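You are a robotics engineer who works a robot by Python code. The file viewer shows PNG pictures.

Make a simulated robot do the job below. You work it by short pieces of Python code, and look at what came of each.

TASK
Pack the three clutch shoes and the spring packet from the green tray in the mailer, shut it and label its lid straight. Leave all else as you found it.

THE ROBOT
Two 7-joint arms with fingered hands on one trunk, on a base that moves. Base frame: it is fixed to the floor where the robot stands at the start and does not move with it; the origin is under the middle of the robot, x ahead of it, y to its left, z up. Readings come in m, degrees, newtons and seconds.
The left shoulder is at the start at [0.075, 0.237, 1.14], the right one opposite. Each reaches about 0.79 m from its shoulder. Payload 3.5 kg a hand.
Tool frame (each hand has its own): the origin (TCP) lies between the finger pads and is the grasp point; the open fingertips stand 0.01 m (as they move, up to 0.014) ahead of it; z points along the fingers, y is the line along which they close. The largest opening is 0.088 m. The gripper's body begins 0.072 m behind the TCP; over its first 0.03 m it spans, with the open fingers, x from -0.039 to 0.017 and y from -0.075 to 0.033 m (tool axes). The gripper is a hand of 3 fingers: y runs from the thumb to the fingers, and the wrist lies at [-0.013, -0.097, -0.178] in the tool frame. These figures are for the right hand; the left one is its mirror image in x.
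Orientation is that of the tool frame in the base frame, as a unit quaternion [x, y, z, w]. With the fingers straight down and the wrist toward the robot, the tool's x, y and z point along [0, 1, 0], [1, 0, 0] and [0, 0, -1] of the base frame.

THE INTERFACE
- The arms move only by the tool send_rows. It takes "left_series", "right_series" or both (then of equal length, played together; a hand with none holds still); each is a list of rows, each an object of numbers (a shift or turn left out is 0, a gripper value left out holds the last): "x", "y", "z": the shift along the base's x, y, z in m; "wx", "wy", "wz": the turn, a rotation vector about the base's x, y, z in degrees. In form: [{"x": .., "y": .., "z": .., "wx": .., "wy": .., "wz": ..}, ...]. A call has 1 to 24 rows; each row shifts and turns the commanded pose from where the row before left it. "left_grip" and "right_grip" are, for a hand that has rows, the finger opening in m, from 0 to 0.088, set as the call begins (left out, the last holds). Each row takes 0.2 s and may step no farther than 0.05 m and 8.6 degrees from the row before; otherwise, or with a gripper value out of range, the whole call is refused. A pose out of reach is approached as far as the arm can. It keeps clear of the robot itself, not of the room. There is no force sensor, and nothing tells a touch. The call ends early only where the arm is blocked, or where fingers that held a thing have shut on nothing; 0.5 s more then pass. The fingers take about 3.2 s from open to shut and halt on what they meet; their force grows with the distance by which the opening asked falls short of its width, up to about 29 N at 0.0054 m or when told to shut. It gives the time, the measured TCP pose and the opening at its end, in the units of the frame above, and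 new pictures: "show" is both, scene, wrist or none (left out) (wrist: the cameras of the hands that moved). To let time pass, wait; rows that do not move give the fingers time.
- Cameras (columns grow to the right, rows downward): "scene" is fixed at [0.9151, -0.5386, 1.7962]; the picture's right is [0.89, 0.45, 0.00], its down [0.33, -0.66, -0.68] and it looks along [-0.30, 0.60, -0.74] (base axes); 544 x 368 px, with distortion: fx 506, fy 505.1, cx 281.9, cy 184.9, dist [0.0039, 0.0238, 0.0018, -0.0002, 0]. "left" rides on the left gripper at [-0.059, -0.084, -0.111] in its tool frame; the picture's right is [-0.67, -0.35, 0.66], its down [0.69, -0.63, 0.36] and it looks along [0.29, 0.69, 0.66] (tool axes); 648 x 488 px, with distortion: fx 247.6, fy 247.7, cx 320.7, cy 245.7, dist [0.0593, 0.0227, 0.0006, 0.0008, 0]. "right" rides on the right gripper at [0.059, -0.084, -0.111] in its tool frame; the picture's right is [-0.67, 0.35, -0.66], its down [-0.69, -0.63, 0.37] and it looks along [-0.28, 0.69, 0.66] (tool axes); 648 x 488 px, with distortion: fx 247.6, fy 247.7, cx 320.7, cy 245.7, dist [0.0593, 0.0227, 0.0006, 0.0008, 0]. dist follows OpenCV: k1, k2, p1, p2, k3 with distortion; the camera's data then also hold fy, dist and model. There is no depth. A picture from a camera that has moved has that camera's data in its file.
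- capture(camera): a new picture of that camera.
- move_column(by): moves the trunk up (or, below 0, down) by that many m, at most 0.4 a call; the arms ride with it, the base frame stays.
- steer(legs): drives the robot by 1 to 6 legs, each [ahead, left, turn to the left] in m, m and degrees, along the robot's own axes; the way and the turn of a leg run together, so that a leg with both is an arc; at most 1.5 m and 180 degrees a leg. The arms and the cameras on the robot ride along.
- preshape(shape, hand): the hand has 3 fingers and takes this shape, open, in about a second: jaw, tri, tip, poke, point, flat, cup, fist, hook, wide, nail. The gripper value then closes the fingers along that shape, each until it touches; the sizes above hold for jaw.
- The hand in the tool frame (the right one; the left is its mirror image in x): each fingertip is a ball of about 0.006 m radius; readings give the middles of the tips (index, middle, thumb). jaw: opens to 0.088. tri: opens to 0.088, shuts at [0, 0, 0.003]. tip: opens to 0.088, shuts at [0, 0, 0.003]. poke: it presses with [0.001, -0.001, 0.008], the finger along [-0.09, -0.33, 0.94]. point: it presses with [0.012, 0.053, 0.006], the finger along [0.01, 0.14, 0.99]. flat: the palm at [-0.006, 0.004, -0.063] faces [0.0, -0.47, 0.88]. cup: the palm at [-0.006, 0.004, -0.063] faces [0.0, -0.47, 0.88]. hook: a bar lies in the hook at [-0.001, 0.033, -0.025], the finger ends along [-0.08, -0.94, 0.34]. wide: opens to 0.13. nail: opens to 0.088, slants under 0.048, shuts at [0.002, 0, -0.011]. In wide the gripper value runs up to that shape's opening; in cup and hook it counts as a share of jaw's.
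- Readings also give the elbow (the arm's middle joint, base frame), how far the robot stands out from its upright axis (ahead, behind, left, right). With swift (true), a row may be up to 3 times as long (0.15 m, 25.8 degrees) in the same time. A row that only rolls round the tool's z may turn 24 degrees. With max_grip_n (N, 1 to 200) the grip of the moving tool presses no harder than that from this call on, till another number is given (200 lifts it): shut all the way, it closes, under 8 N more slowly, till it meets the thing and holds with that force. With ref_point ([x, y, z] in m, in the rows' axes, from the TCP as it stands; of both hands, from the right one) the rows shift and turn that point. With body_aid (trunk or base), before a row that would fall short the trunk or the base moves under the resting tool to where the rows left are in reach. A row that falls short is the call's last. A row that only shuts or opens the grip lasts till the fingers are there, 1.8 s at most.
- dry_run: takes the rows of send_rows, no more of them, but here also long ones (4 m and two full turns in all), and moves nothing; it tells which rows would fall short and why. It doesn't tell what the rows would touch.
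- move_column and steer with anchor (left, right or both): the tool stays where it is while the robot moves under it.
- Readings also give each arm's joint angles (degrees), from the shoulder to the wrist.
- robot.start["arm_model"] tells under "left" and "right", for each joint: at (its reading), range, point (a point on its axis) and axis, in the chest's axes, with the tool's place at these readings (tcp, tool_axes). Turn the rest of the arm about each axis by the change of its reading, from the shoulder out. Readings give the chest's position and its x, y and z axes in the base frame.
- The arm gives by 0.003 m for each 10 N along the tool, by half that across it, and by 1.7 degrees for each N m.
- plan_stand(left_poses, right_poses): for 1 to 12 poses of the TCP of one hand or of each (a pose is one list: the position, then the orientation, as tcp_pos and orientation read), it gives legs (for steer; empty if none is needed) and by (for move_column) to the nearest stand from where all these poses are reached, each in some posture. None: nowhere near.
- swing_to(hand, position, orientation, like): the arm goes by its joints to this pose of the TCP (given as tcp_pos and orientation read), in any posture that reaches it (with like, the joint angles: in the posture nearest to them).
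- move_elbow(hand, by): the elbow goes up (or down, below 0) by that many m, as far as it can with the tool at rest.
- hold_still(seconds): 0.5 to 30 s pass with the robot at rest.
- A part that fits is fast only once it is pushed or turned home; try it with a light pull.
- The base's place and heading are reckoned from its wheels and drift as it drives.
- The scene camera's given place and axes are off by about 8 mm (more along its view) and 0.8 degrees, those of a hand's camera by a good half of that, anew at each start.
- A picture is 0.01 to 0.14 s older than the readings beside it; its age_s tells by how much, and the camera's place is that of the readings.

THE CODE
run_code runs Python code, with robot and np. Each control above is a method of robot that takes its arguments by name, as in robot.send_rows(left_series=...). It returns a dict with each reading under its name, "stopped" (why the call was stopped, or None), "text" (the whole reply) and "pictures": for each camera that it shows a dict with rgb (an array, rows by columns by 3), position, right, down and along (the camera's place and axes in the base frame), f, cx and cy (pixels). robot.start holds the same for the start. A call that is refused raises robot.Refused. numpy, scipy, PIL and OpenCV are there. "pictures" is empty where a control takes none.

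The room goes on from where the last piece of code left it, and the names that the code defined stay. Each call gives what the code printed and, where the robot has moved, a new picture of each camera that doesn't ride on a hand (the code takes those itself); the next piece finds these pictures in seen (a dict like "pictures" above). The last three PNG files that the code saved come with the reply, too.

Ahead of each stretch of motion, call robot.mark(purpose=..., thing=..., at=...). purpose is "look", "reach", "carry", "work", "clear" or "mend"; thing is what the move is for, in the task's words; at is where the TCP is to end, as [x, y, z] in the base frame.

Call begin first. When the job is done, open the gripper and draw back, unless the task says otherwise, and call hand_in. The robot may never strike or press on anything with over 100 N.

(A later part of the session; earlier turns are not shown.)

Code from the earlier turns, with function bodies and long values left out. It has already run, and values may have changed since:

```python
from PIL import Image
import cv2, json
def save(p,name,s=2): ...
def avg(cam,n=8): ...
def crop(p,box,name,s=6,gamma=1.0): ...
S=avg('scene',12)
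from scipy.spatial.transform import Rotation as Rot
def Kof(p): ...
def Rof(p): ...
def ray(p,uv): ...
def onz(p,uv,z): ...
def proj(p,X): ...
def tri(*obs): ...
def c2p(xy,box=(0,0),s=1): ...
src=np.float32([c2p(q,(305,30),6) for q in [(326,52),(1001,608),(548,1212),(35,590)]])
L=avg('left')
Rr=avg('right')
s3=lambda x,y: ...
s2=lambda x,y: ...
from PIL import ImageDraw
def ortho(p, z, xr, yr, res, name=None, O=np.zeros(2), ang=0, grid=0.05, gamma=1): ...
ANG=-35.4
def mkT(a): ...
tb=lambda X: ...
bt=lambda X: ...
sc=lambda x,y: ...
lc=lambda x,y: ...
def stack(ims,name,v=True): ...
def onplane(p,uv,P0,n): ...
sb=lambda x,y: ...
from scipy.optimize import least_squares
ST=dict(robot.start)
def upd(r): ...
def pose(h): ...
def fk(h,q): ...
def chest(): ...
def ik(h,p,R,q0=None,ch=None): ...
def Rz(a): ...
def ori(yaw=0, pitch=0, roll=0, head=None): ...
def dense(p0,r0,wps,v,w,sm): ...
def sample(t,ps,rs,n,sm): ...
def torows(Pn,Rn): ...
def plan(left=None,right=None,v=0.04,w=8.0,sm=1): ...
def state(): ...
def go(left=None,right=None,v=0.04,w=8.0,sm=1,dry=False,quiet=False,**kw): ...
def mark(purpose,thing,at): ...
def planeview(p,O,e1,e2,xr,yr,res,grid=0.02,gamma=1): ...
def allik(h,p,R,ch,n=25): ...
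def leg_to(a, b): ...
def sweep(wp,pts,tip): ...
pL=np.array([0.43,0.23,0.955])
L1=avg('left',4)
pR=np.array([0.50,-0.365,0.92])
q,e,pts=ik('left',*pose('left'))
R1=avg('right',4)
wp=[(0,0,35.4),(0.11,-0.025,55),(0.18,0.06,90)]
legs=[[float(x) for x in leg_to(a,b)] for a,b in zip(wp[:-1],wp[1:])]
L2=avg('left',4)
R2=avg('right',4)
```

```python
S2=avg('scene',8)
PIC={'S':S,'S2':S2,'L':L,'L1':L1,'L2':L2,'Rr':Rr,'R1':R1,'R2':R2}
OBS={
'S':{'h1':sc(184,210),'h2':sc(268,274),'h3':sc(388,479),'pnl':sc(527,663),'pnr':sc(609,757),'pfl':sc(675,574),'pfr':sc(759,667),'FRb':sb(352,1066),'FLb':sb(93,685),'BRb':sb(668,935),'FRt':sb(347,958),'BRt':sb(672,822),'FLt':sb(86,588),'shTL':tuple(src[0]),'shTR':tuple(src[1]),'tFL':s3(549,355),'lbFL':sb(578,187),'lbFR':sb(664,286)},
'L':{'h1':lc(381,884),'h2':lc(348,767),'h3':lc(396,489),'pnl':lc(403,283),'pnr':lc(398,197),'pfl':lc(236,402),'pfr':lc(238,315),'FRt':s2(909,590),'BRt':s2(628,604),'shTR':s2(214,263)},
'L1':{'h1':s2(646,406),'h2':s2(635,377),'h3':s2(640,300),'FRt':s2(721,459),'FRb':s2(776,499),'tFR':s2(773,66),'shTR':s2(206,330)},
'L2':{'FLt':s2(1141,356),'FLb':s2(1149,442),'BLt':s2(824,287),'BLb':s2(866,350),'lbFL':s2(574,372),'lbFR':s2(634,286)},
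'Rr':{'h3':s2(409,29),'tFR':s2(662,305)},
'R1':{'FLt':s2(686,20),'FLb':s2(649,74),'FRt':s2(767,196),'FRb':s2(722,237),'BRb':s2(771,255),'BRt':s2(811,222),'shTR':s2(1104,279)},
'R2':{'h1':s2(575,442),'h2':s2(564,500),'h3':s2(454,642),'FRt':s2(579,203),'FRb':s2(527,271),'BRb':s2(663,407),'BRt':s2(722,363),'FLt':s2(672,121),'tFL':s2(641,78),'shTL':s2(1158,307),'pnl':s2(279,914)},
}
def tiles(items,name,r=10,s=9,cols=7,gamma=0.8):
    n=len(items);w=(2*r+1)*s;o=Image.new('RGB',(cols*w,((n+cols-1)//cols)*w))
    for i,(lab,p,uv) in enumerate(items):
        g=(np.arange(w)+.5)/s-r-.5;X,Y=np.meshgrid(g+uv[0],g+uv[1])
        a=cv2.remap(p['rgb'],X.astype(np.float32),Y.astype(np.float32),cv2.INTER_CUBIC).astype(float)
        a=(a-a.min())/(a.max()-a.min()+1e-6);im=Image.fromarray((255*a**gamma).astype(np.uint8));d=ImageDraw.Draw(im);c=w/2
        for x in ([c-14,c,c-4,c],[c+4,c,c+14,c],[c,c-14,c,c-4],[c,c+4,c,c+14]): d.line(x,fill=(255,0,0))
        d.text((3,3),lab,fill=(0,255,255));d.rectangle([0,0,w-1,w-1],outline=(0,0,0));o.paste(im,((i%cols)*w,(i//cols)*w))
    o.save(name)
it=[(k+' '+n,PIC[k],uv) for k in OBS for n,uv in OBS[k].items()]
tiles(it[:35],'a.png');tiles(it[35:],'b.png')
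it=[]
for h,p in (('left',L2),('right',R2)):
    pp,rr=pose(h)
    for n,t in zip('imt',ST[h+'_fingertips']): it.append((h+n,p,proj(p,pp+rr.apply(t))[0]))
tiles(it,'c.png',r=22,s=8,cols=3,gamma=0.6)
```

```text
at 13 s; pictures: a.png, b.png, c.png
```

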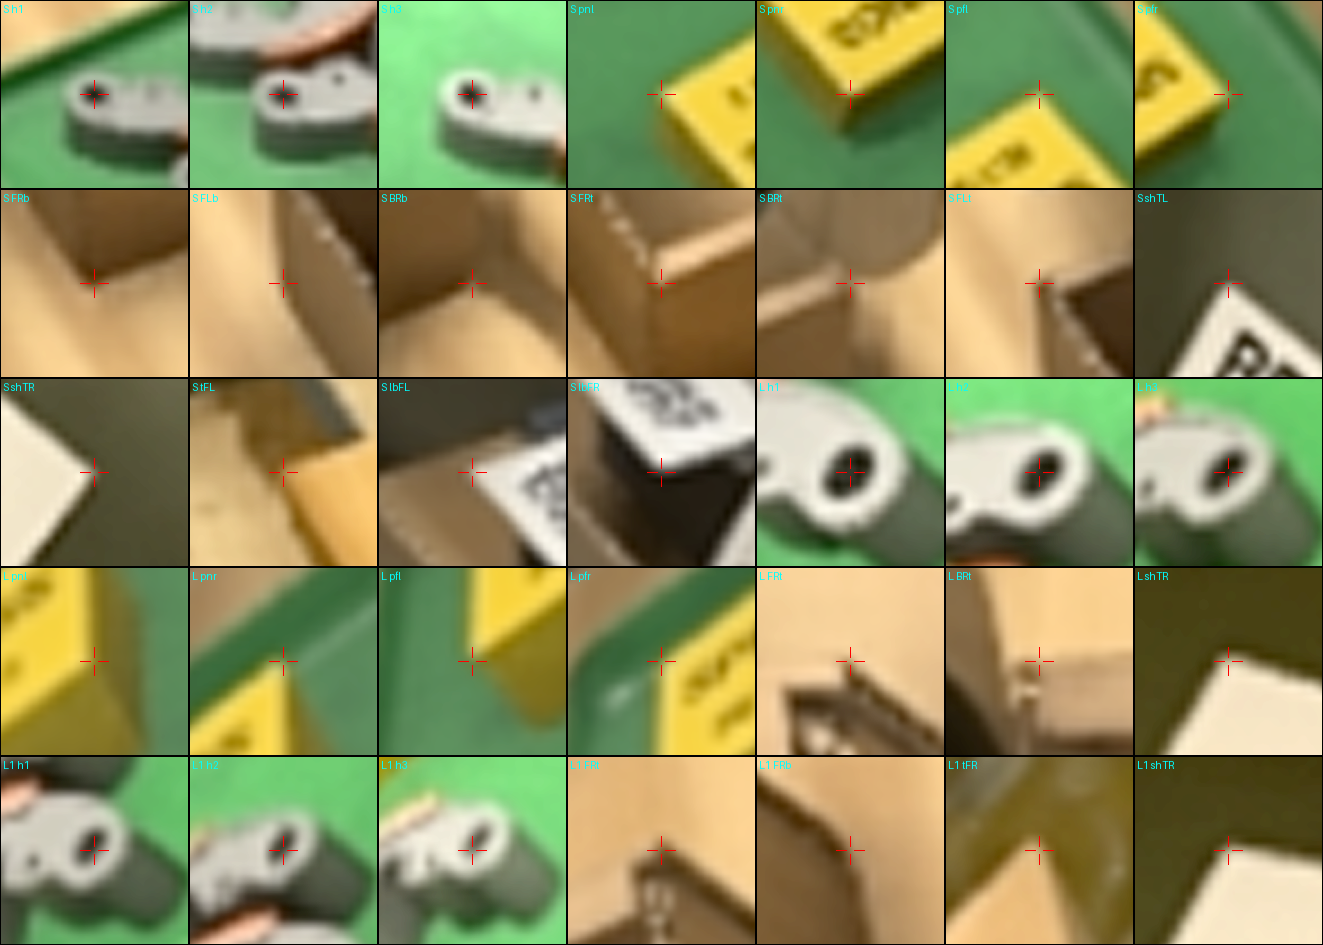

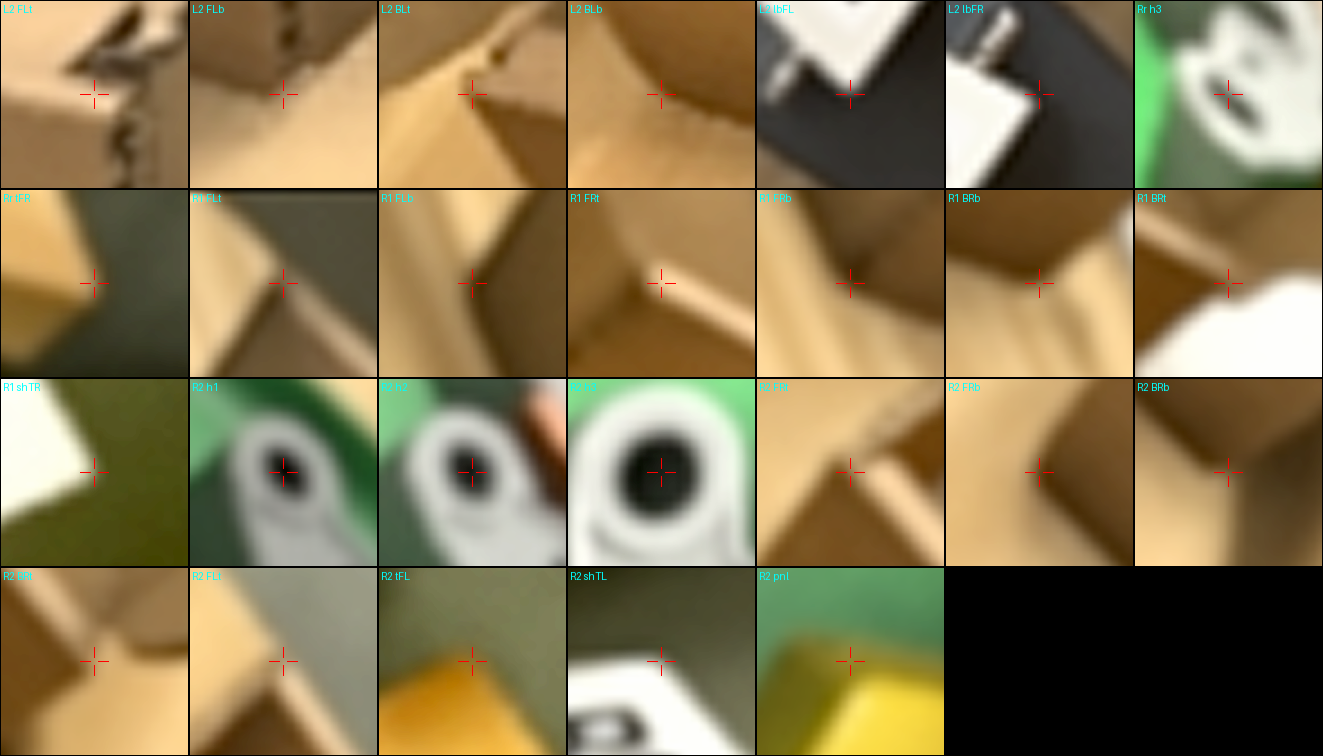

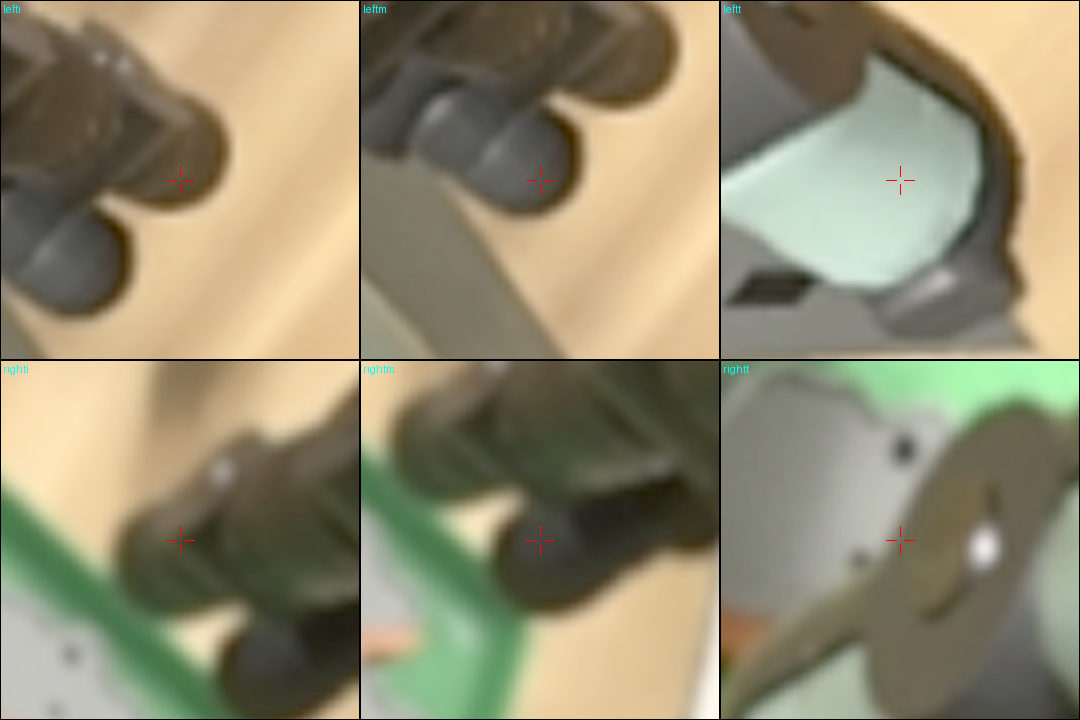

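```python
print(ST['left_fingertips'],ST['right_fingertips']);print([(a,c) for a,b,c in it])
for h,p in (('left',L2),('right',R2)):
    pp,rr=pose(h);print(rr.inv().apply(p['position']-pp),rr.inv().apply(Rof(p)))
tiles([('L',L2,(368,375)),('R',R2,(268,402)),('R1',R1,(268,402)),('Rr',Rr,(268,402))],'c.png',r=35,s=8,cols=2,gamma=0.6)
```

```text
[[-0.0055, 0.0489, 0.0014], [0.0086, 0.0502, 0.003], [0.0, -0.0502, 0.0013]] [[0.0049, 0.0489, 0.0015], [-0.0095, 0.0486, 0.0033], [0.0004, -0.0498, 0.0013]]
[('lefti', array([306.9205, 236.1824])), ('leftm', array([295.7499, 248.8372])), ('leftt', array([365.6823, 374.5673])), ('righti', array([333.6261, 236.8958])), ('rightm', array([344.2216, 251.1692])), ('rightt', array([274.3282, 372.3005]))]
[-0.0596 -0.0863 -0.1104] [[-0.6705 -0.3486  0.6549]
 [ 0.6853 -0.6293  0.3667]
 [ 0.2842  0.6948  0.6608]]
[ 0.0594 -0.0868 -0.1111] [[-0.6696  0.3467 -0.6568]
 [-0.6856 -0.6284  0.3673]
 [-0.2854  0.6964  0.6585]]
at 13 s; pictures: c.png
```

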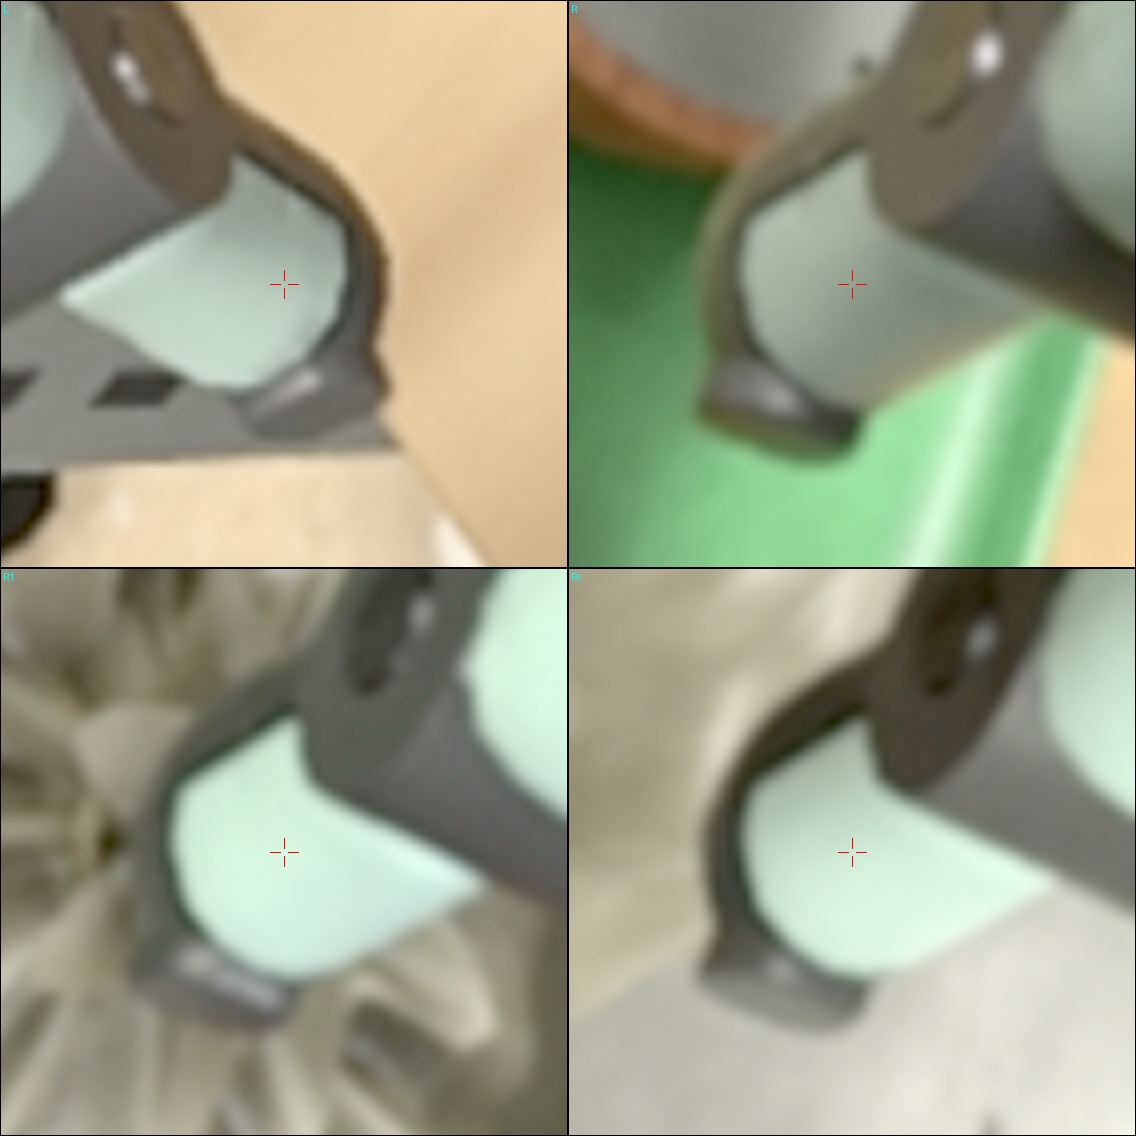

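```python
def adj(k,n,dx,dy): OBS[k][n]=(OBS[k][n][0]+dx,OBS[k][n][1]+dy)
adj('L','h1',-.2,.1);adj('L','h3',-.3,.1);adj('L1','h3',.8,-1.2);adj('L1','h1',0,-.4);adj('L1','h2',0,-.3);adj('L1','tFR',-.3,-1.3);adj('L2','FLt',2.2,2.8);adj('L2','lbFR',0,.7)
adj('Rr','h3',.5,1.1);adj('R2','pnl',1.3,1.6);adj('R2','FRt',-1.1,-1.8);adj('R2','FLt',-1,-.5);adj('R2','h1',.4,-.1);adj('R2','h3',-.3,.3);adj('R2','tFL',0,-1.2);adj('R1','FRt',-2.2,-.5);adj('R2','shTL',1,-.5);adj('L','shTR',-.5,-.8);adj('L1','shTR',-.3,-.7);adj('S','tFL',0,-1);adj('S','FRt',-.5,0);adj('L','BRt',-2.5,0.5)
TIP={'left':(np.array(ST['left_fingertips']),np.array([[305.4,232.4],[293.4,245.9],[363.7,373.9]])),'right':(np.array(ST['right_fingertips']),np.array([[333,238.8],[345.2,253.1],[268.6,401.5]]))}
def nomcam(h):
    p=dict(L2 if h=='left' else R2);s=-1 if h=='left' else 1
    M=Rot.from_matrix(np.array([[-0.670,0.349*s,-0.655*s],[-0.6854*s,-0.6295,0.366],[-0.2845*s,0.694,0.661]])).as_matrix()
    p.update(position=np.array([0.059*s,-0.084,-0.111]),right=M[0],down=M[1],along=M[2]);return p
def corr(p,c,od=None):
    q=dict(p);M=Rof(p);pos=p['position']+M.T@c[:3];M=Rot.from_rotvec(c[3:6]).as_matrix()@M
    if od is not None:
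        Z=Rot.from_rotvec(od[3:6]).as_matrix();pos=Z@(pos-od[6:9])+od[6:9]+od[:3];M=M@Z.T
    q.update(position=pos,right=M[0],down=M[1],along=M[2]);return q
boxn=['FLb','FRb','BLb','BRb','FLt','FRt','BLt','BRt']
def run_ba():
    global CAL,PT,BX,cams
    free=sorted({n for k in OBS for n in OBS[k]}-set(boxn));keys=list(OBS)
    X0=[bt(tri(*[(PIC[k],OBS[k][n]) for k in OBS if n in OBS[k]])[0]) for n in free]
    x0=np.r_[np.zeros(21),[0.2,0.52,0.808,0,0.22,0.134,0.068],np.ravel(X0),np.zeros(6*len(keys))]
    def unpack(x):
        cal={'S':x[0:6],'L':x[6:12],'R':x[12:18]};od=np.r_[x[18:20],0,0,0,x[20],0.18,-0.06,0];b=x[21:28]
        pt=dict(zip(free,x[28:28+3*len(free)].reshape(-1,3)));nz=x[28+3*len(free):].reshape(-1,6)
        for n in boxn: pt[n]=b[:3]+mkT(b[3])@np.array([b[4]/2*(1 if n[1]=='R' else -1),b[5]/2*(1 if n[0]=='B' else -1),b[6]*(n[2]=='t')])
        cams={k:corr(corr(PIC[k],cal[k[0]],od if k in('S','L','L1','Rr','R1') else None),nz[i]*(k[0]!='S')) for i,k in enumerate(keys)}
        return cal,od,b,pt,cams,nz
    def f(x):
        cal,od,b,pt,cams,nz=unpack(x);r=[]
        for k in keys:
            for n,uv in OBS[k].items(): r+=list((proj(cams[k],tb(pt[n]))[0]-uv)/((0.9 if n in boxn or n[0]=='t' else 0.45)*(0.7 if k[0]=='S' else 1)))
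        for h in TIP: r+=list(((proj(corr(nomcam(h),cal[h[0].upper()]),TIP[h][0])-TIP[h][1])/np.array([[.8],[.8],[2.]])).ravel())
        r+=list(cal['S']/[.008,.008,.016,.014,.014,.014])+list(cal['L']/[.004,.004,.009,.008,.008,.008])+list(cal['R']/[.004,.004,.009,.008,.008,.008])+list(x[18:21]/[.005,.005,.015])
        r+=list((nz/[.0012,.0012,.0012,.002,.002,.002]).ravel())
        r+=[(pt[a][2]-pt[c][2])/.0005 for a,c in [('h1','h2'),('h1','h3'),('pnl','pnr'),('pnl','pfl'),('pnl','pfr'),('tFL','tFR'),('tFL','FLb'),('shTL','shTR'),('lbFL','lbFR')]]
        return np.array(r)
    s=least_squares(f,x0,loss='soft_l1',f_scale=2,x_scale='jac');CAL,od,BX,PT,cams,nz=unpack(s.x)
    print('rms',np.sqrt(np.mean(s.fun**2)));print(CAL,od[:6]);print('box',BX)
    for n in PT: print(n,PT[n])
    for i,k in enumerate(keys): print(k,nz[i],np.round([np.linalg.norm(proj(cams[k],tb(PT[n]))[0]-uv) for n,uv in OBS[k].items()],1))
run_ba()
```

```text
rms 0.4979512480763707
{'S': array([-0.0001, -0.0015,  0.0113,  0.0031, -0.0071, -0.013 ]), 'L': array([ 0.0026,  0.0036,  0.0035,  0.0001, -0.0005,  0.0001]), 'R': array([ 0.    , -0.0002,  0.014 , -0.0028, -0.0007, -0.0031])} [ 0.0014 -0.0014  0.      0.      0.     -0.001 ]
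box [ 0.2056  0.5279  0.8038 -0.5295  0.2182  0.1344  0.0603]
h1 [0.4253 0.5438 0.8233]
h2 [0.4633 0.554  0.8234]
h3 [0.5523 0.5427 0.8233]
lbFL [-0.0215  0.7517  0.8742]
lbFR [0.056  0.748  0.8743]
pfl [0.6273 0.6016 0.825 ]
pfr [0.6678 0.6034 0.8254]
pnl [0.6309 0.5415 0.8251]
pnr [0.6705 0.5437 0.8251]
shTL [0.1126 0.8409 1.0649]
shTR [0.532  0.8412 1.0645]
tFL [-0.1229  0.3978  0.8037]
tFR [0.7557 0.3878 0.8036]
FLb [0.0958 0.4617 0.8038]
FRb [0.3141 0.4597 0.8038]
BLb [0.0971 0.5962 0.8038]
BRb [0.3153 0.5941 0.8038]
FLt [0.0958 0.4617 0.8641]
FRt [0.3141 0.4597 0.8641]
BLt [0.0971 0.5962 0.8641]
BRt [0.3153 0.5941 0.8641]
S [-0. -0. -0.  0. -0. -0.] [0.1 0.1 0.1 0.2 0.  0.1 0.1 0.8 1.8 0.3 0.4 0.2 0.5 0.1 0.1 0.3 0.1 0.1]
L [-0.0001  0.0001  0.0005 -0.0005  0.0003 -0.0005] [0.4 0.2 0.2 0.4 0.  0.2 0.3 1.6 1.  0.2]
L1 [ 0.0002  0.0004 -0.0001  0.0006 -0.0002  0.0004] [0.2 0.1 0.2 0.1 0.5 0.2 0.2]
L2 [-0.     -0.0005  0.0002 -0.0002 -0.0002 -0.    ] [0.3 0.4 0.2 0.4 0.1 0.1]
Rr [ 0.0002 -0.0001  0.0002  0.     -0.0003 -0.    ] [0.1 0.4]
R1 [-0.0001  0.0002 -0.0005 -0.0002 -0.001   0.0012] [1.2 0.9 0.8 0.4 0.6 0.4 0.2]
R2 [ 0.     -0.0006  0.     -0.0006  0.002  -0.0006] [0.3 0.2 0.2 0.1 1.1 0.2 0.7 0.4 0.9 0.3 0.2]
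at 13 s; pictures: none, as the robot has not moved
```

```python
def cam(c,n=3):
    p=avg(c,n);od=np.r_[0.0014,-0.0014,0,0,0,-0.001,0.18,-0.06,0]
    q=corr(p,CAL[c[0].upper()],od if c=='scene' else None);q['raw']=p;return q
i1=ortho(cams['R2'],0.8233,(0.39,0.70),(0.50,0.65),0.00025,ang=ANG,grid=0.01)
i2=ortho(cams['S'],0.8233,(0.39,0.70),(0.50,0.65),0.00025,ang=ANG,grid=0.01)
stack([i1,i2],'a.png')
print('tray NL',[(bt(a),b) for a,b in [tri((cams['S'],sc(70,222)),(cams['L'],lc(548,958)),(cams['R2'],s2(539,389)))]])
print('pk bottom',[(bt(a),b) for a,b in [tri((cams['L'],lc(432,332)),(cams['S'],sc(524,697)))]], onplane(cams['L'],lc(275,440),PT['pfl'],(1,0,0)))
ortho(cams['L'],0.8233,(0.39,0.60),(0.50,0.65),0.0002,'b.png',ang=ANG,grid=0.01)
```

```text
tray NL [(array([0.4018, 0.5109, 0.8111]), [0.001, 0.0016, 0.0011])]
pk bottom [(array([0.6322, 0.5423, 0.8049]), [0.0003, 0.0003])] [0.6273 0.5996 0.8049]
at 13 s; pictures: a.png, b.png
```

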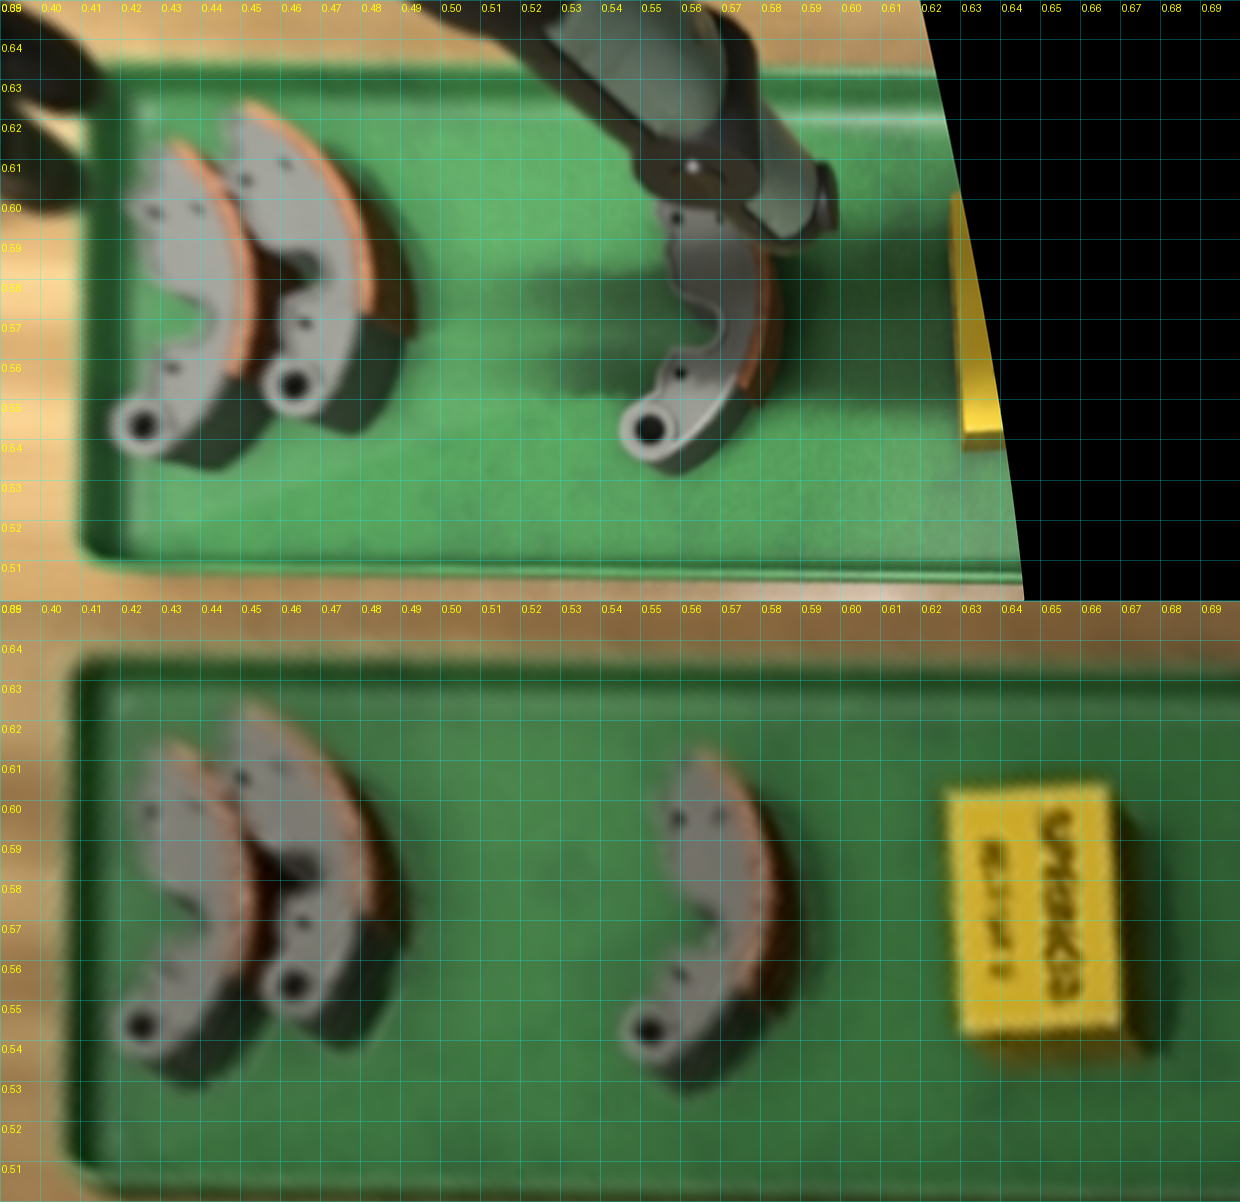

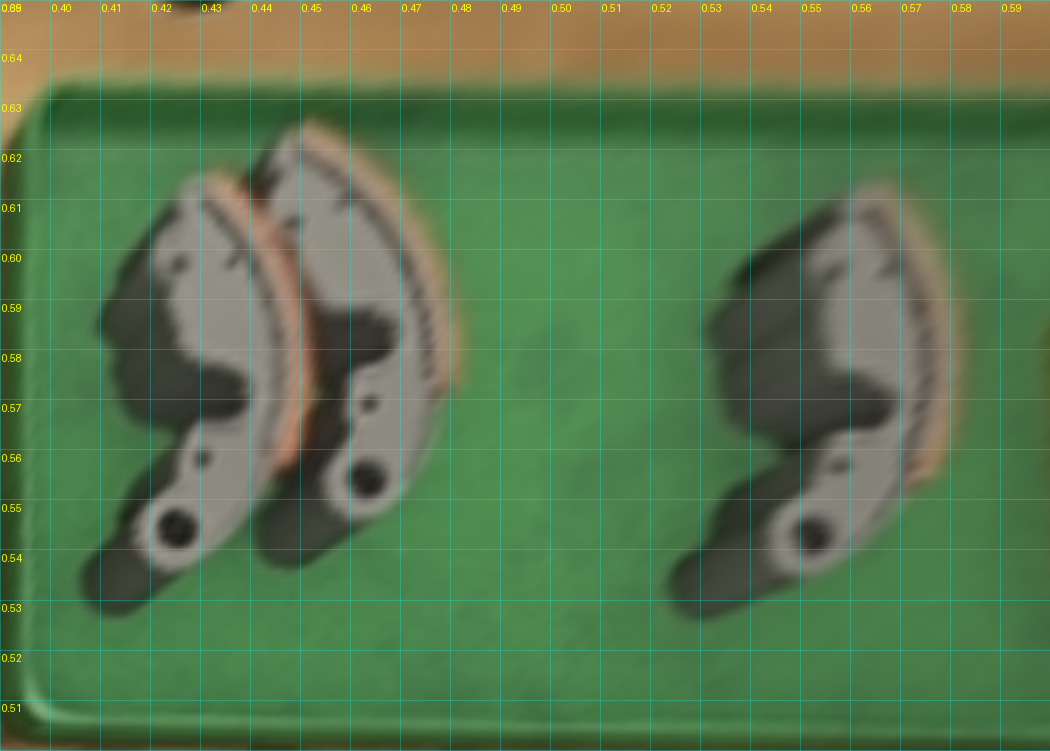

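```python
g=np.array([0.5690,0.5850,0.821])
mark('reach','clutch shoe',tb(g))
go(right=[(tb(g+[0,0,0.022]),ori(93))],v=0.014,right_grip=0.044,max_grip_n=25)
print(ST['right_fingertips'])
R3=cam('right');save(R3,'a.png')
def tips(h):
    p,r=pose(h);return bt(p+r.apply(ST[h+'_fingertips']))
def camrel(h,p):
    pp,rr=pose(h);return rr.inv().apply(p['raw']['position']-pp)
print(tips('right'),camrel('right',R3))
ortho(R3,0.8233,(0.39,0.70),(0.50,0.65),0.00025,'b.png',ang=ANG,grid=0.01)
```

```text
left tcp(t) [-0.0448  0.4879  0.9578] y [0.184 0.983 0.003] z [-0.003  0.003 -1.   ] open 0.0877 q [31.6, 43.2, -3.7, 137.6, 94.7, -136.6, 85.9] elb [-0.245  0.262  0.94 ]
right tcp(t) [0.5689 0.5833 0.8433] y [-0.999 -0.05   0.001] z [-0.001 -0.006 -1.   ] open 0.0431 q [54.9, 61.2, -40.5, 56.6, 144.4, -105.7, -60.8] elb [0.643 0.314 1.056]
[[0.0055, 0.0277, 0.0035], [-0.009, 0.028, 0.003], [-0.0005, -0.0279, 0.0022]]
[[0.5415 0.5764 0.8399]
 [0.5405 0.5908 0.8403]
 [0.5967 0.5852 0.8411]] [ 0.0592 -0.0853 -0.1104]
at 15 s; pictures: scene, a.png, b.png
```

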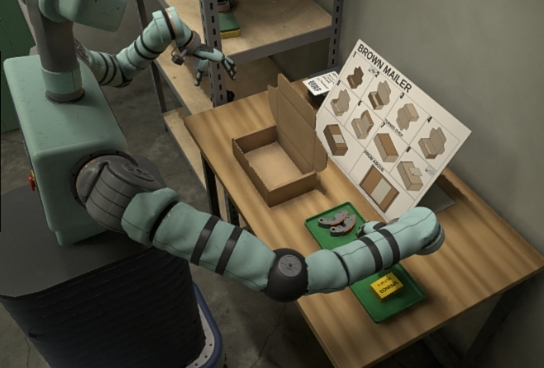

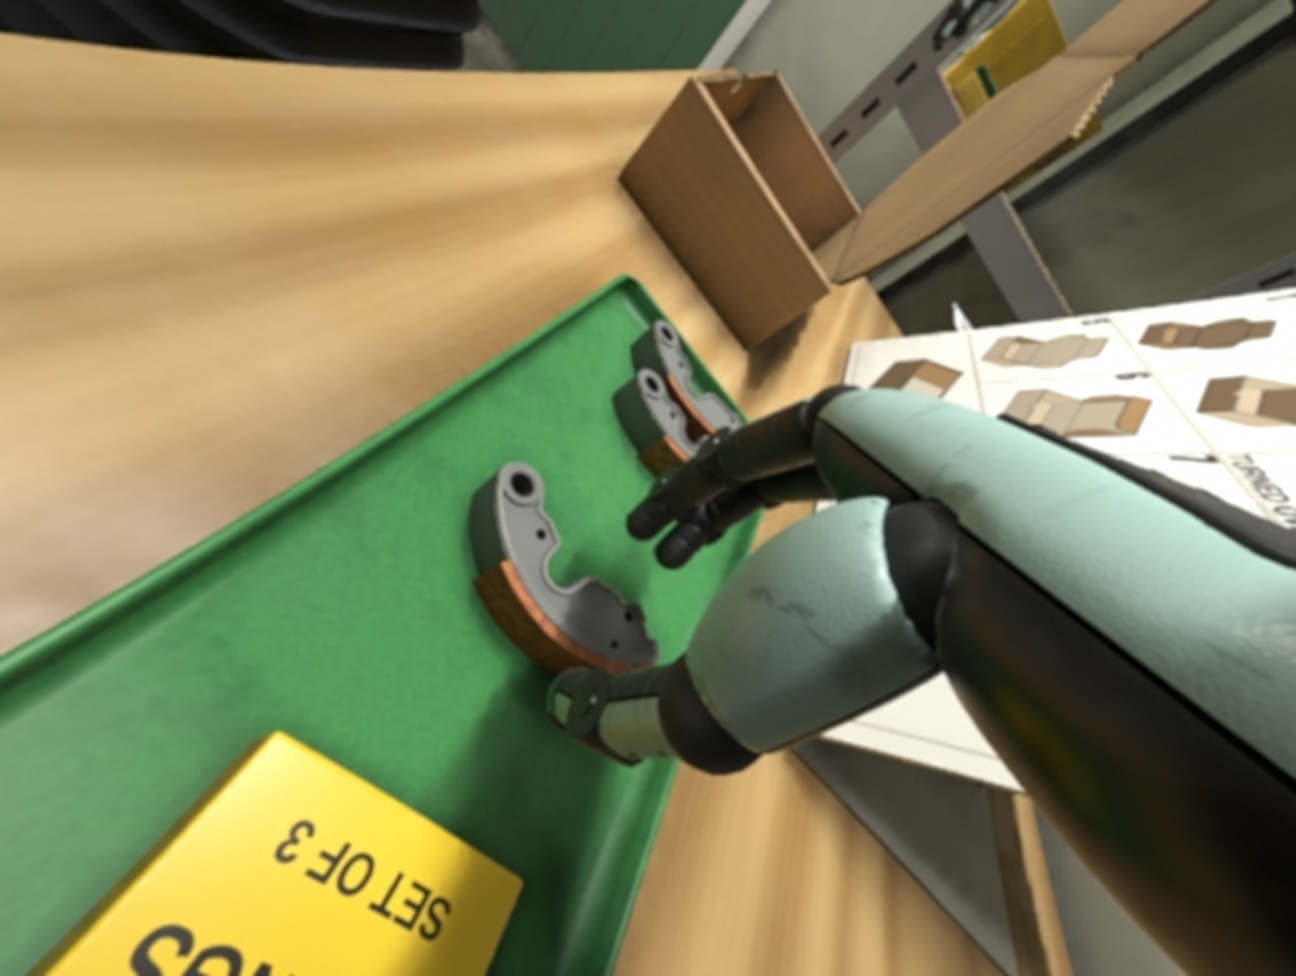

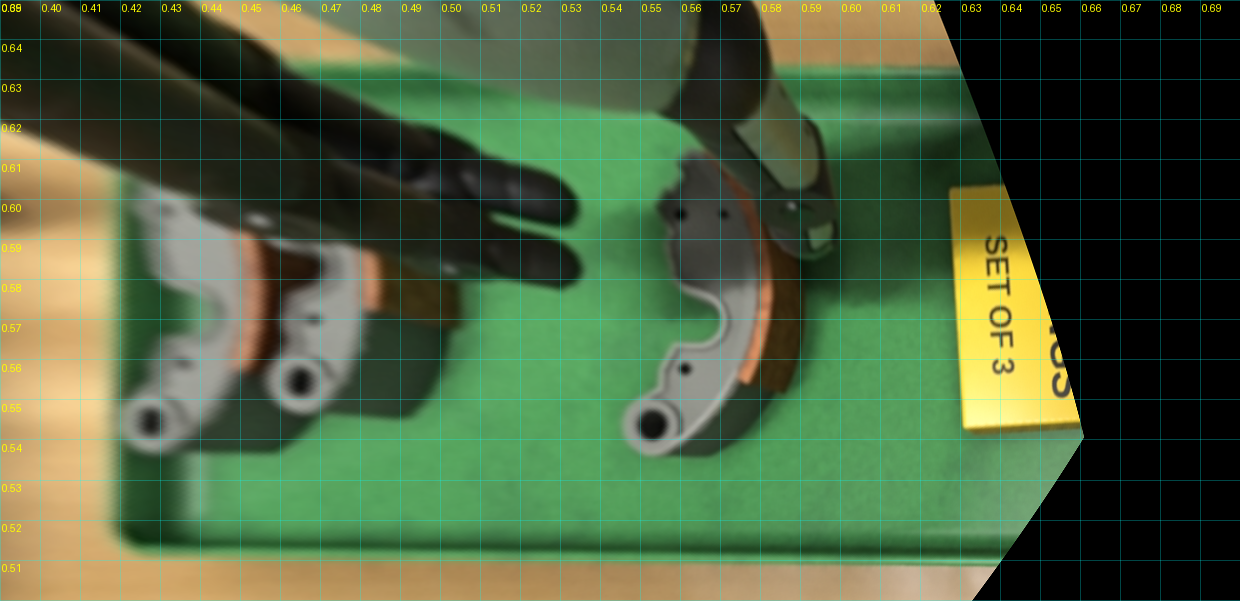

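```python
def grip(h,w,n=1,**kw):
    r=upd(robot.send_rows(**{h+'_series':[{'x':0.0}]*n,h+'_grip':w},**kw));print(h,'opening',ST[h+'_opening'],ST[h+'_fingertips'],'t',ST['clock']);return r
g=np.array([0.5693,0.5865,0.8185]);Rg=ori(93,0,-11)
go(right=[(tb(g),Rg)],v=0.009,w=4,quiet=True)
grip('right',0.0);state();print(tips('right'))
R4=cam('right',1);save(R4,'a.png')
```

```text
right opening 0.0161 [[0.0093, 0.01, 0.0022], [-0.0097, 0.0149, 0.0027], [0.0001, -0.0147, 0.0016]] t 17.9
left tcp(t) [-0.0448  0.4878  0.9578] y [0.184 0.983 0.003] z [-0.003  0.003 -1.   ] open 0.0877 q [31.6, 43.2, -3.7, 137.6, 94.7, -136.6, 85.9] elb [-0.245  0.262  0.94 ]
right tcp(t) [0.5705 0.5875 0.8175] y [-0.999 -0.052  0.001] z [-0.011  0.196 -0.981] open 0.0161 q [45.0, 62.6, -33.4, 65.2, 135.9, -90.7, -73.0] elb [0.659 0.281 1.034]
[[0.561  0.5783 0.8135]
 [0.5551 0.5968 0.8168]
 [0.5852 0.5885 0.8159]]
at 18 s; pictures: scene, a.png
```

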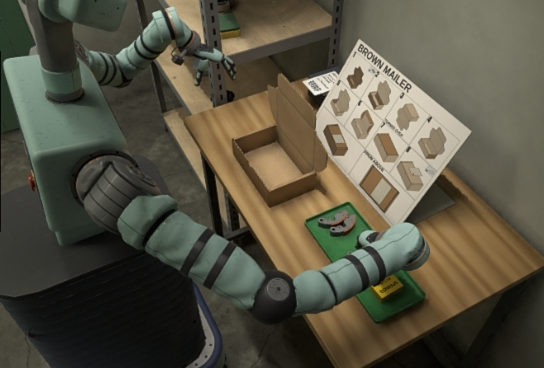

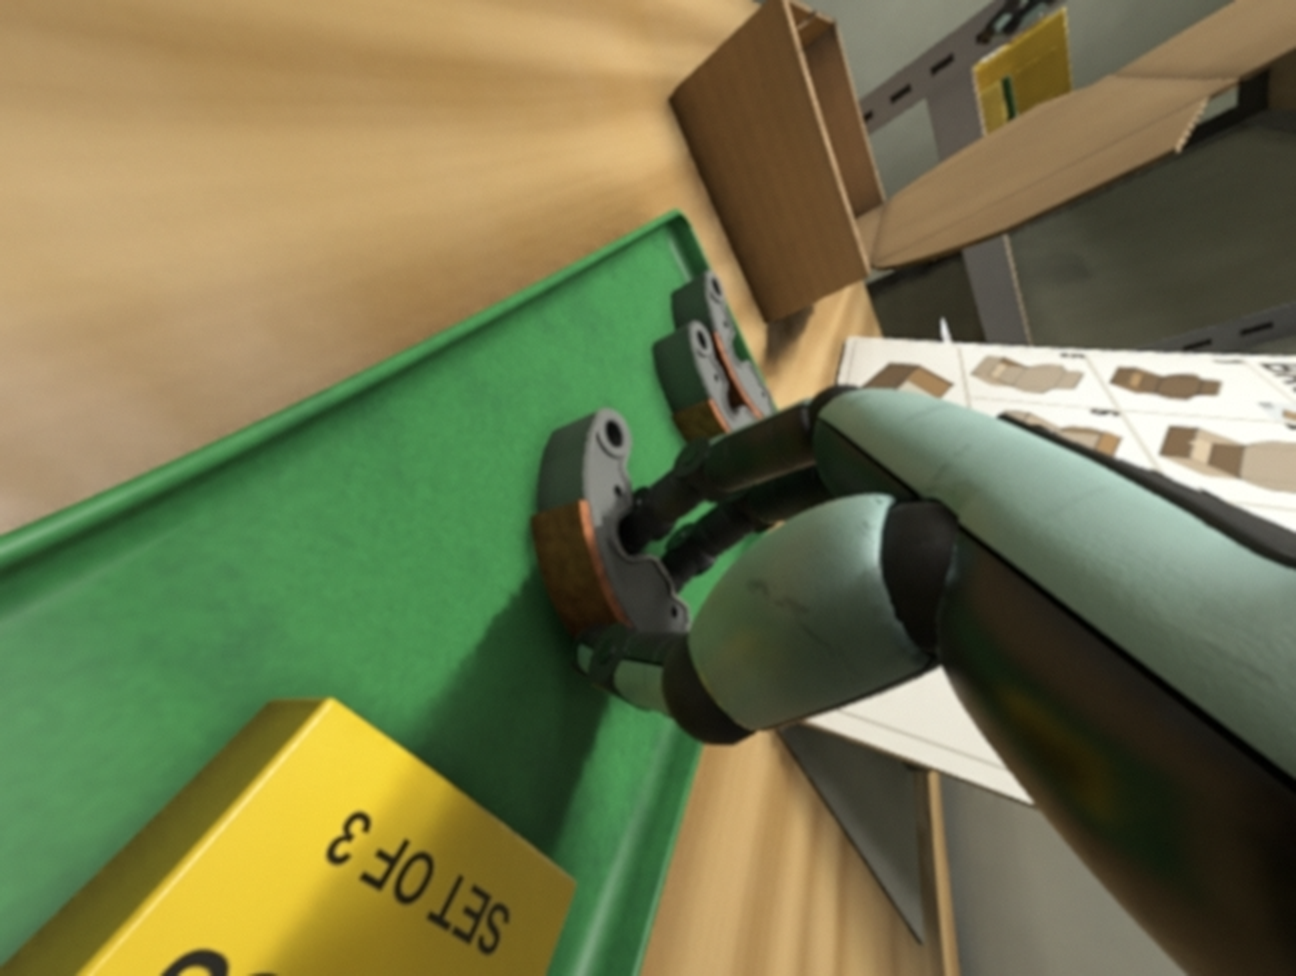

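```python
i1=ortho(R4,0.8233,(0.50,0.64),(0.50,0.65),0.00025,ang=ANG,grid=0.01)
p=bt(pose('right')[0]);g1=p.copy()
pl=np.array([0.154,0.547,0.8185])
mark('carry','clutch shoe',tb(pl))
W=[(tb(p+[0,0,0.02]),Rg,0.012),(tb([0.54,0.57,0.905]),Rg,0.03),(tb([0.40,0.535,0.915]),Rg),(tb([0.19,0.54,0.915]),Rg),(tb([0.156,0.546,0.885]),Rg,0.02)]
go(right=W,dry=True)
go(right=W,sm=2)
R5=cam('right');L3=cam('left');save(R5,'a.png');save(L3,'b.png')
d=bt(pose('right')[0])-g1
i2=ortho(R5,0.8233+d[2],(0.50+d[0],0.64+d[0]),(0.50+d[1],0.65+d[1]),0.00025,ang=ANG,grid=0.01)
stack([i1,i2],'c.png',False);print(ST['right_fingertips'])
```

```text
17 rows; every row is in reach
right fingertips at the last pose, as now bent (base frame): [[0.429, 0.353, 0.883], [0.436, 0.373, 0.885], [0.456, 0.348, 0.884]]
left tcp(t) [-0.0463  0.4869  0.9588] y [0.184 0.983 0.003] z [-0.003  0.003 -1.   ] open 0.0877 q [31.7, 43.3, -3.7, 137.7, 94.8, -136.6, 86.0] elb [-0.245  0.262  0.94 ]
right tcp(t) [0.1542 0.5473 0.8862] y [-0.998 -0.055 -0.002] z [-0.008  0.189 -0.982] open 0.0158 q [69.8, 33.8, -56.5, 95.8, 95.8, -71.8, -9.5] elb [0.507 0.398 1.034]
[[0.0033, 0.0094, 0.002], [-0.0097, 0.0149, 0.0027], [0.004, -0.0134, 0.0022]]
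at 23 s; pictures: scene, a.png, b.png, c.png
```

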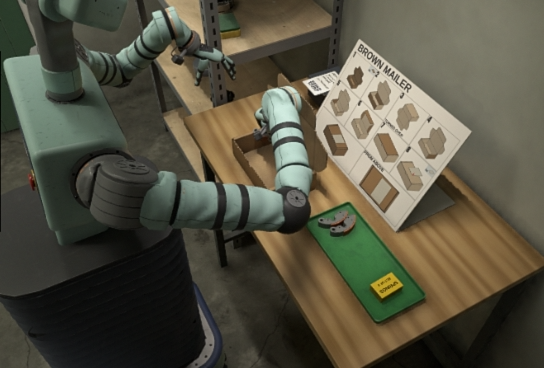

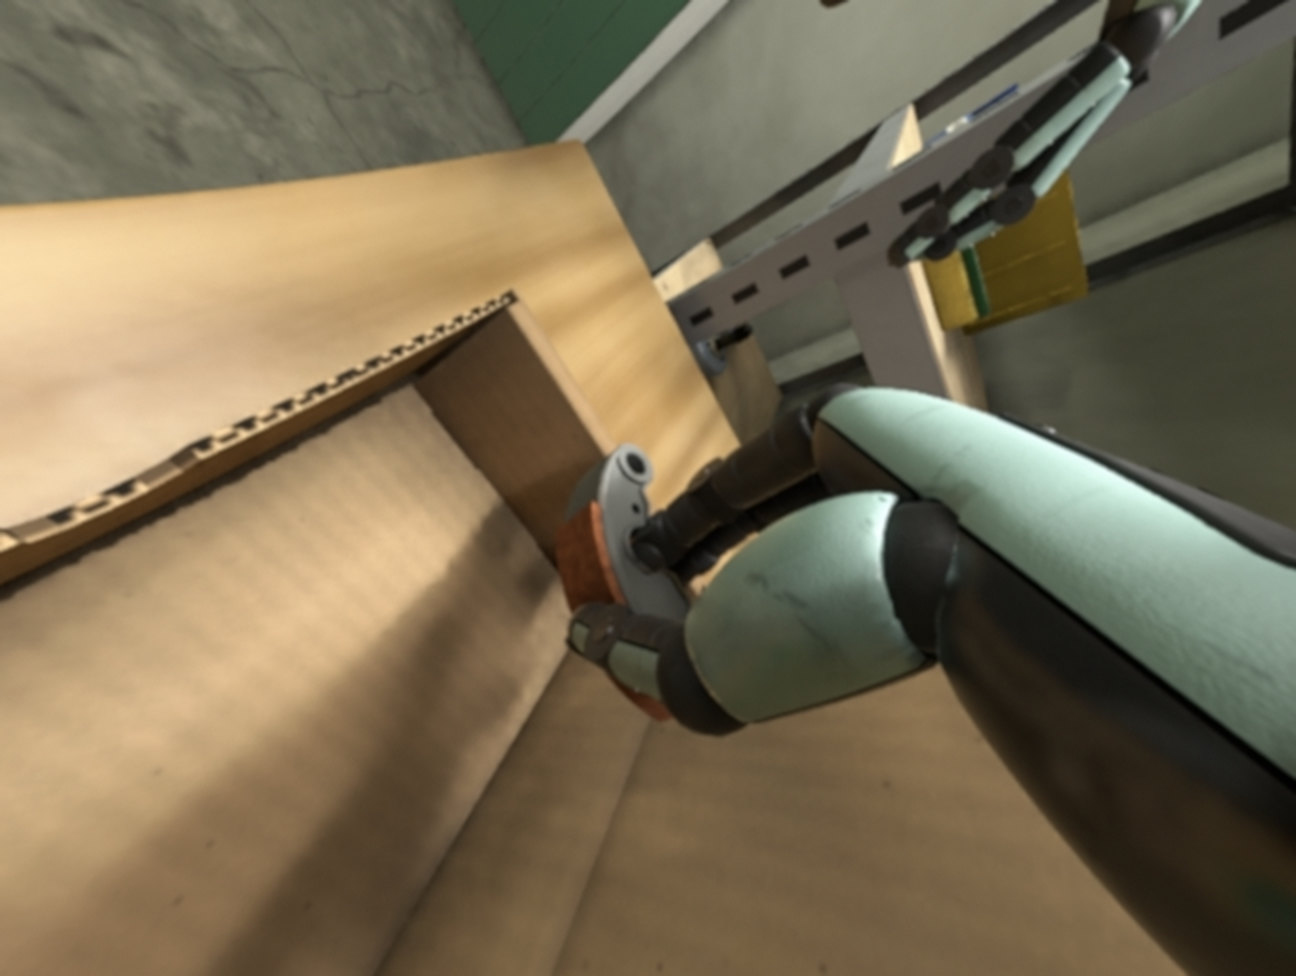

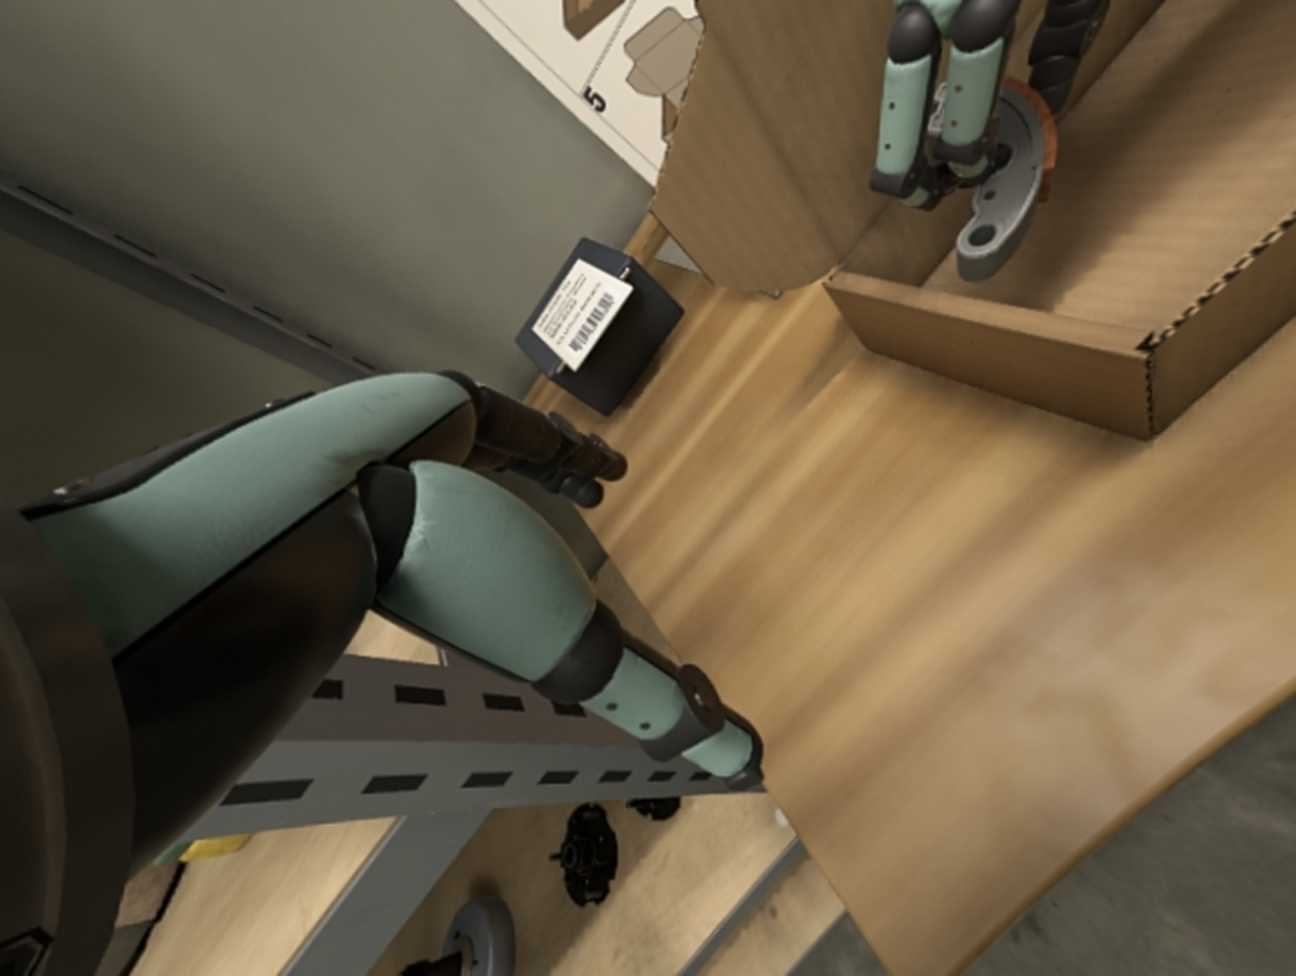

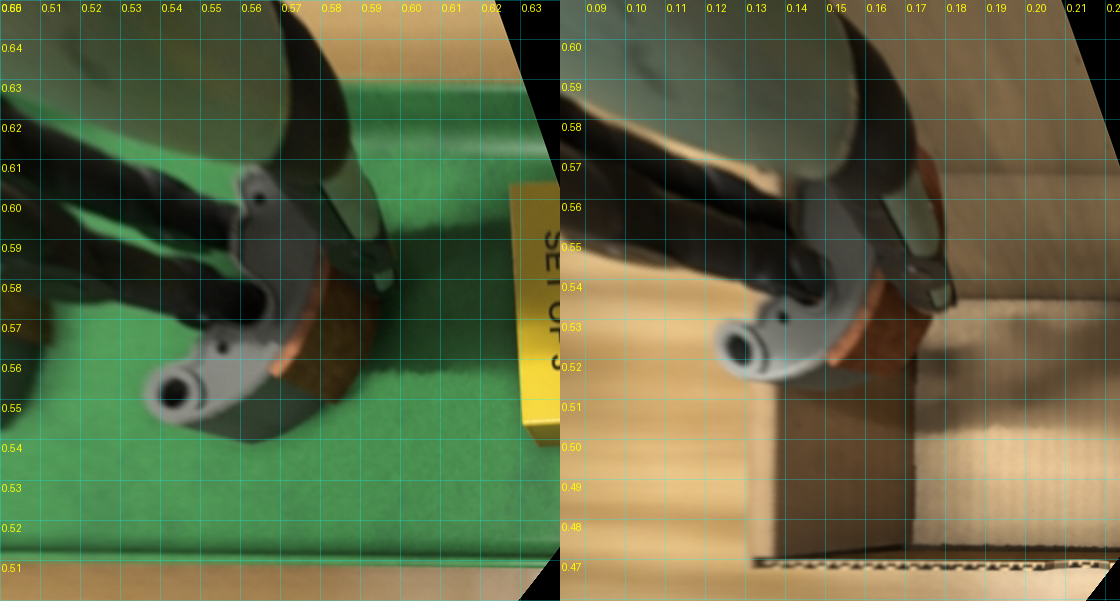

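```python
def T3(*obs):
    X,e=tri(*[(p,s2(*uv)) for p,uv in obs]);return bt(X),e
print(T3((R5,(635,465)),(L3,(981,236))));print(T3((R5,(637,509)),(L3,(989,195))));print(T3((R5,(594,502)),(L3,(1054,167))))
print(tips('right'))
print('inner floor FL',bt(onz(R5,s2(412,383),0.807)),'BL',bt(onz(cams['L1'],s2(623,925),0.807)),'FR',bt(onz(cams['L1'],s2(722,533),0.807)),'BR',bt(onz(cams['L1'],s2(622,567),0.807)))
crop(L3,(420,0,560,150),'a.png',6,0.7);crop(R5,(260,200,400,380),'b.png',6,0.7)
```

```text
(array([0.118 , 0.5262, 0.8824]), [0.0014, 0.0014])
(array([0.1321, 0.5338, 0.8851]), [0.0015, 0.0015])
(array([0.1436, 0.5212, 0.8834]), [0.0019, 0.0019])
[[0.1449 0.5439 0.8836]
 [0.1387 0.5565 0.8854]
 [0.1677 0.5445 0.8833]]
inner floor FL [0.1079 0.4707 0.807 ] BL [0.1069 0.5895 0.807 ] FR [0.3023 0.4985 0.807 ] BR [0.3044 0.5875 0.807 ]
at 23 s; pictures: a.png, b.png
```

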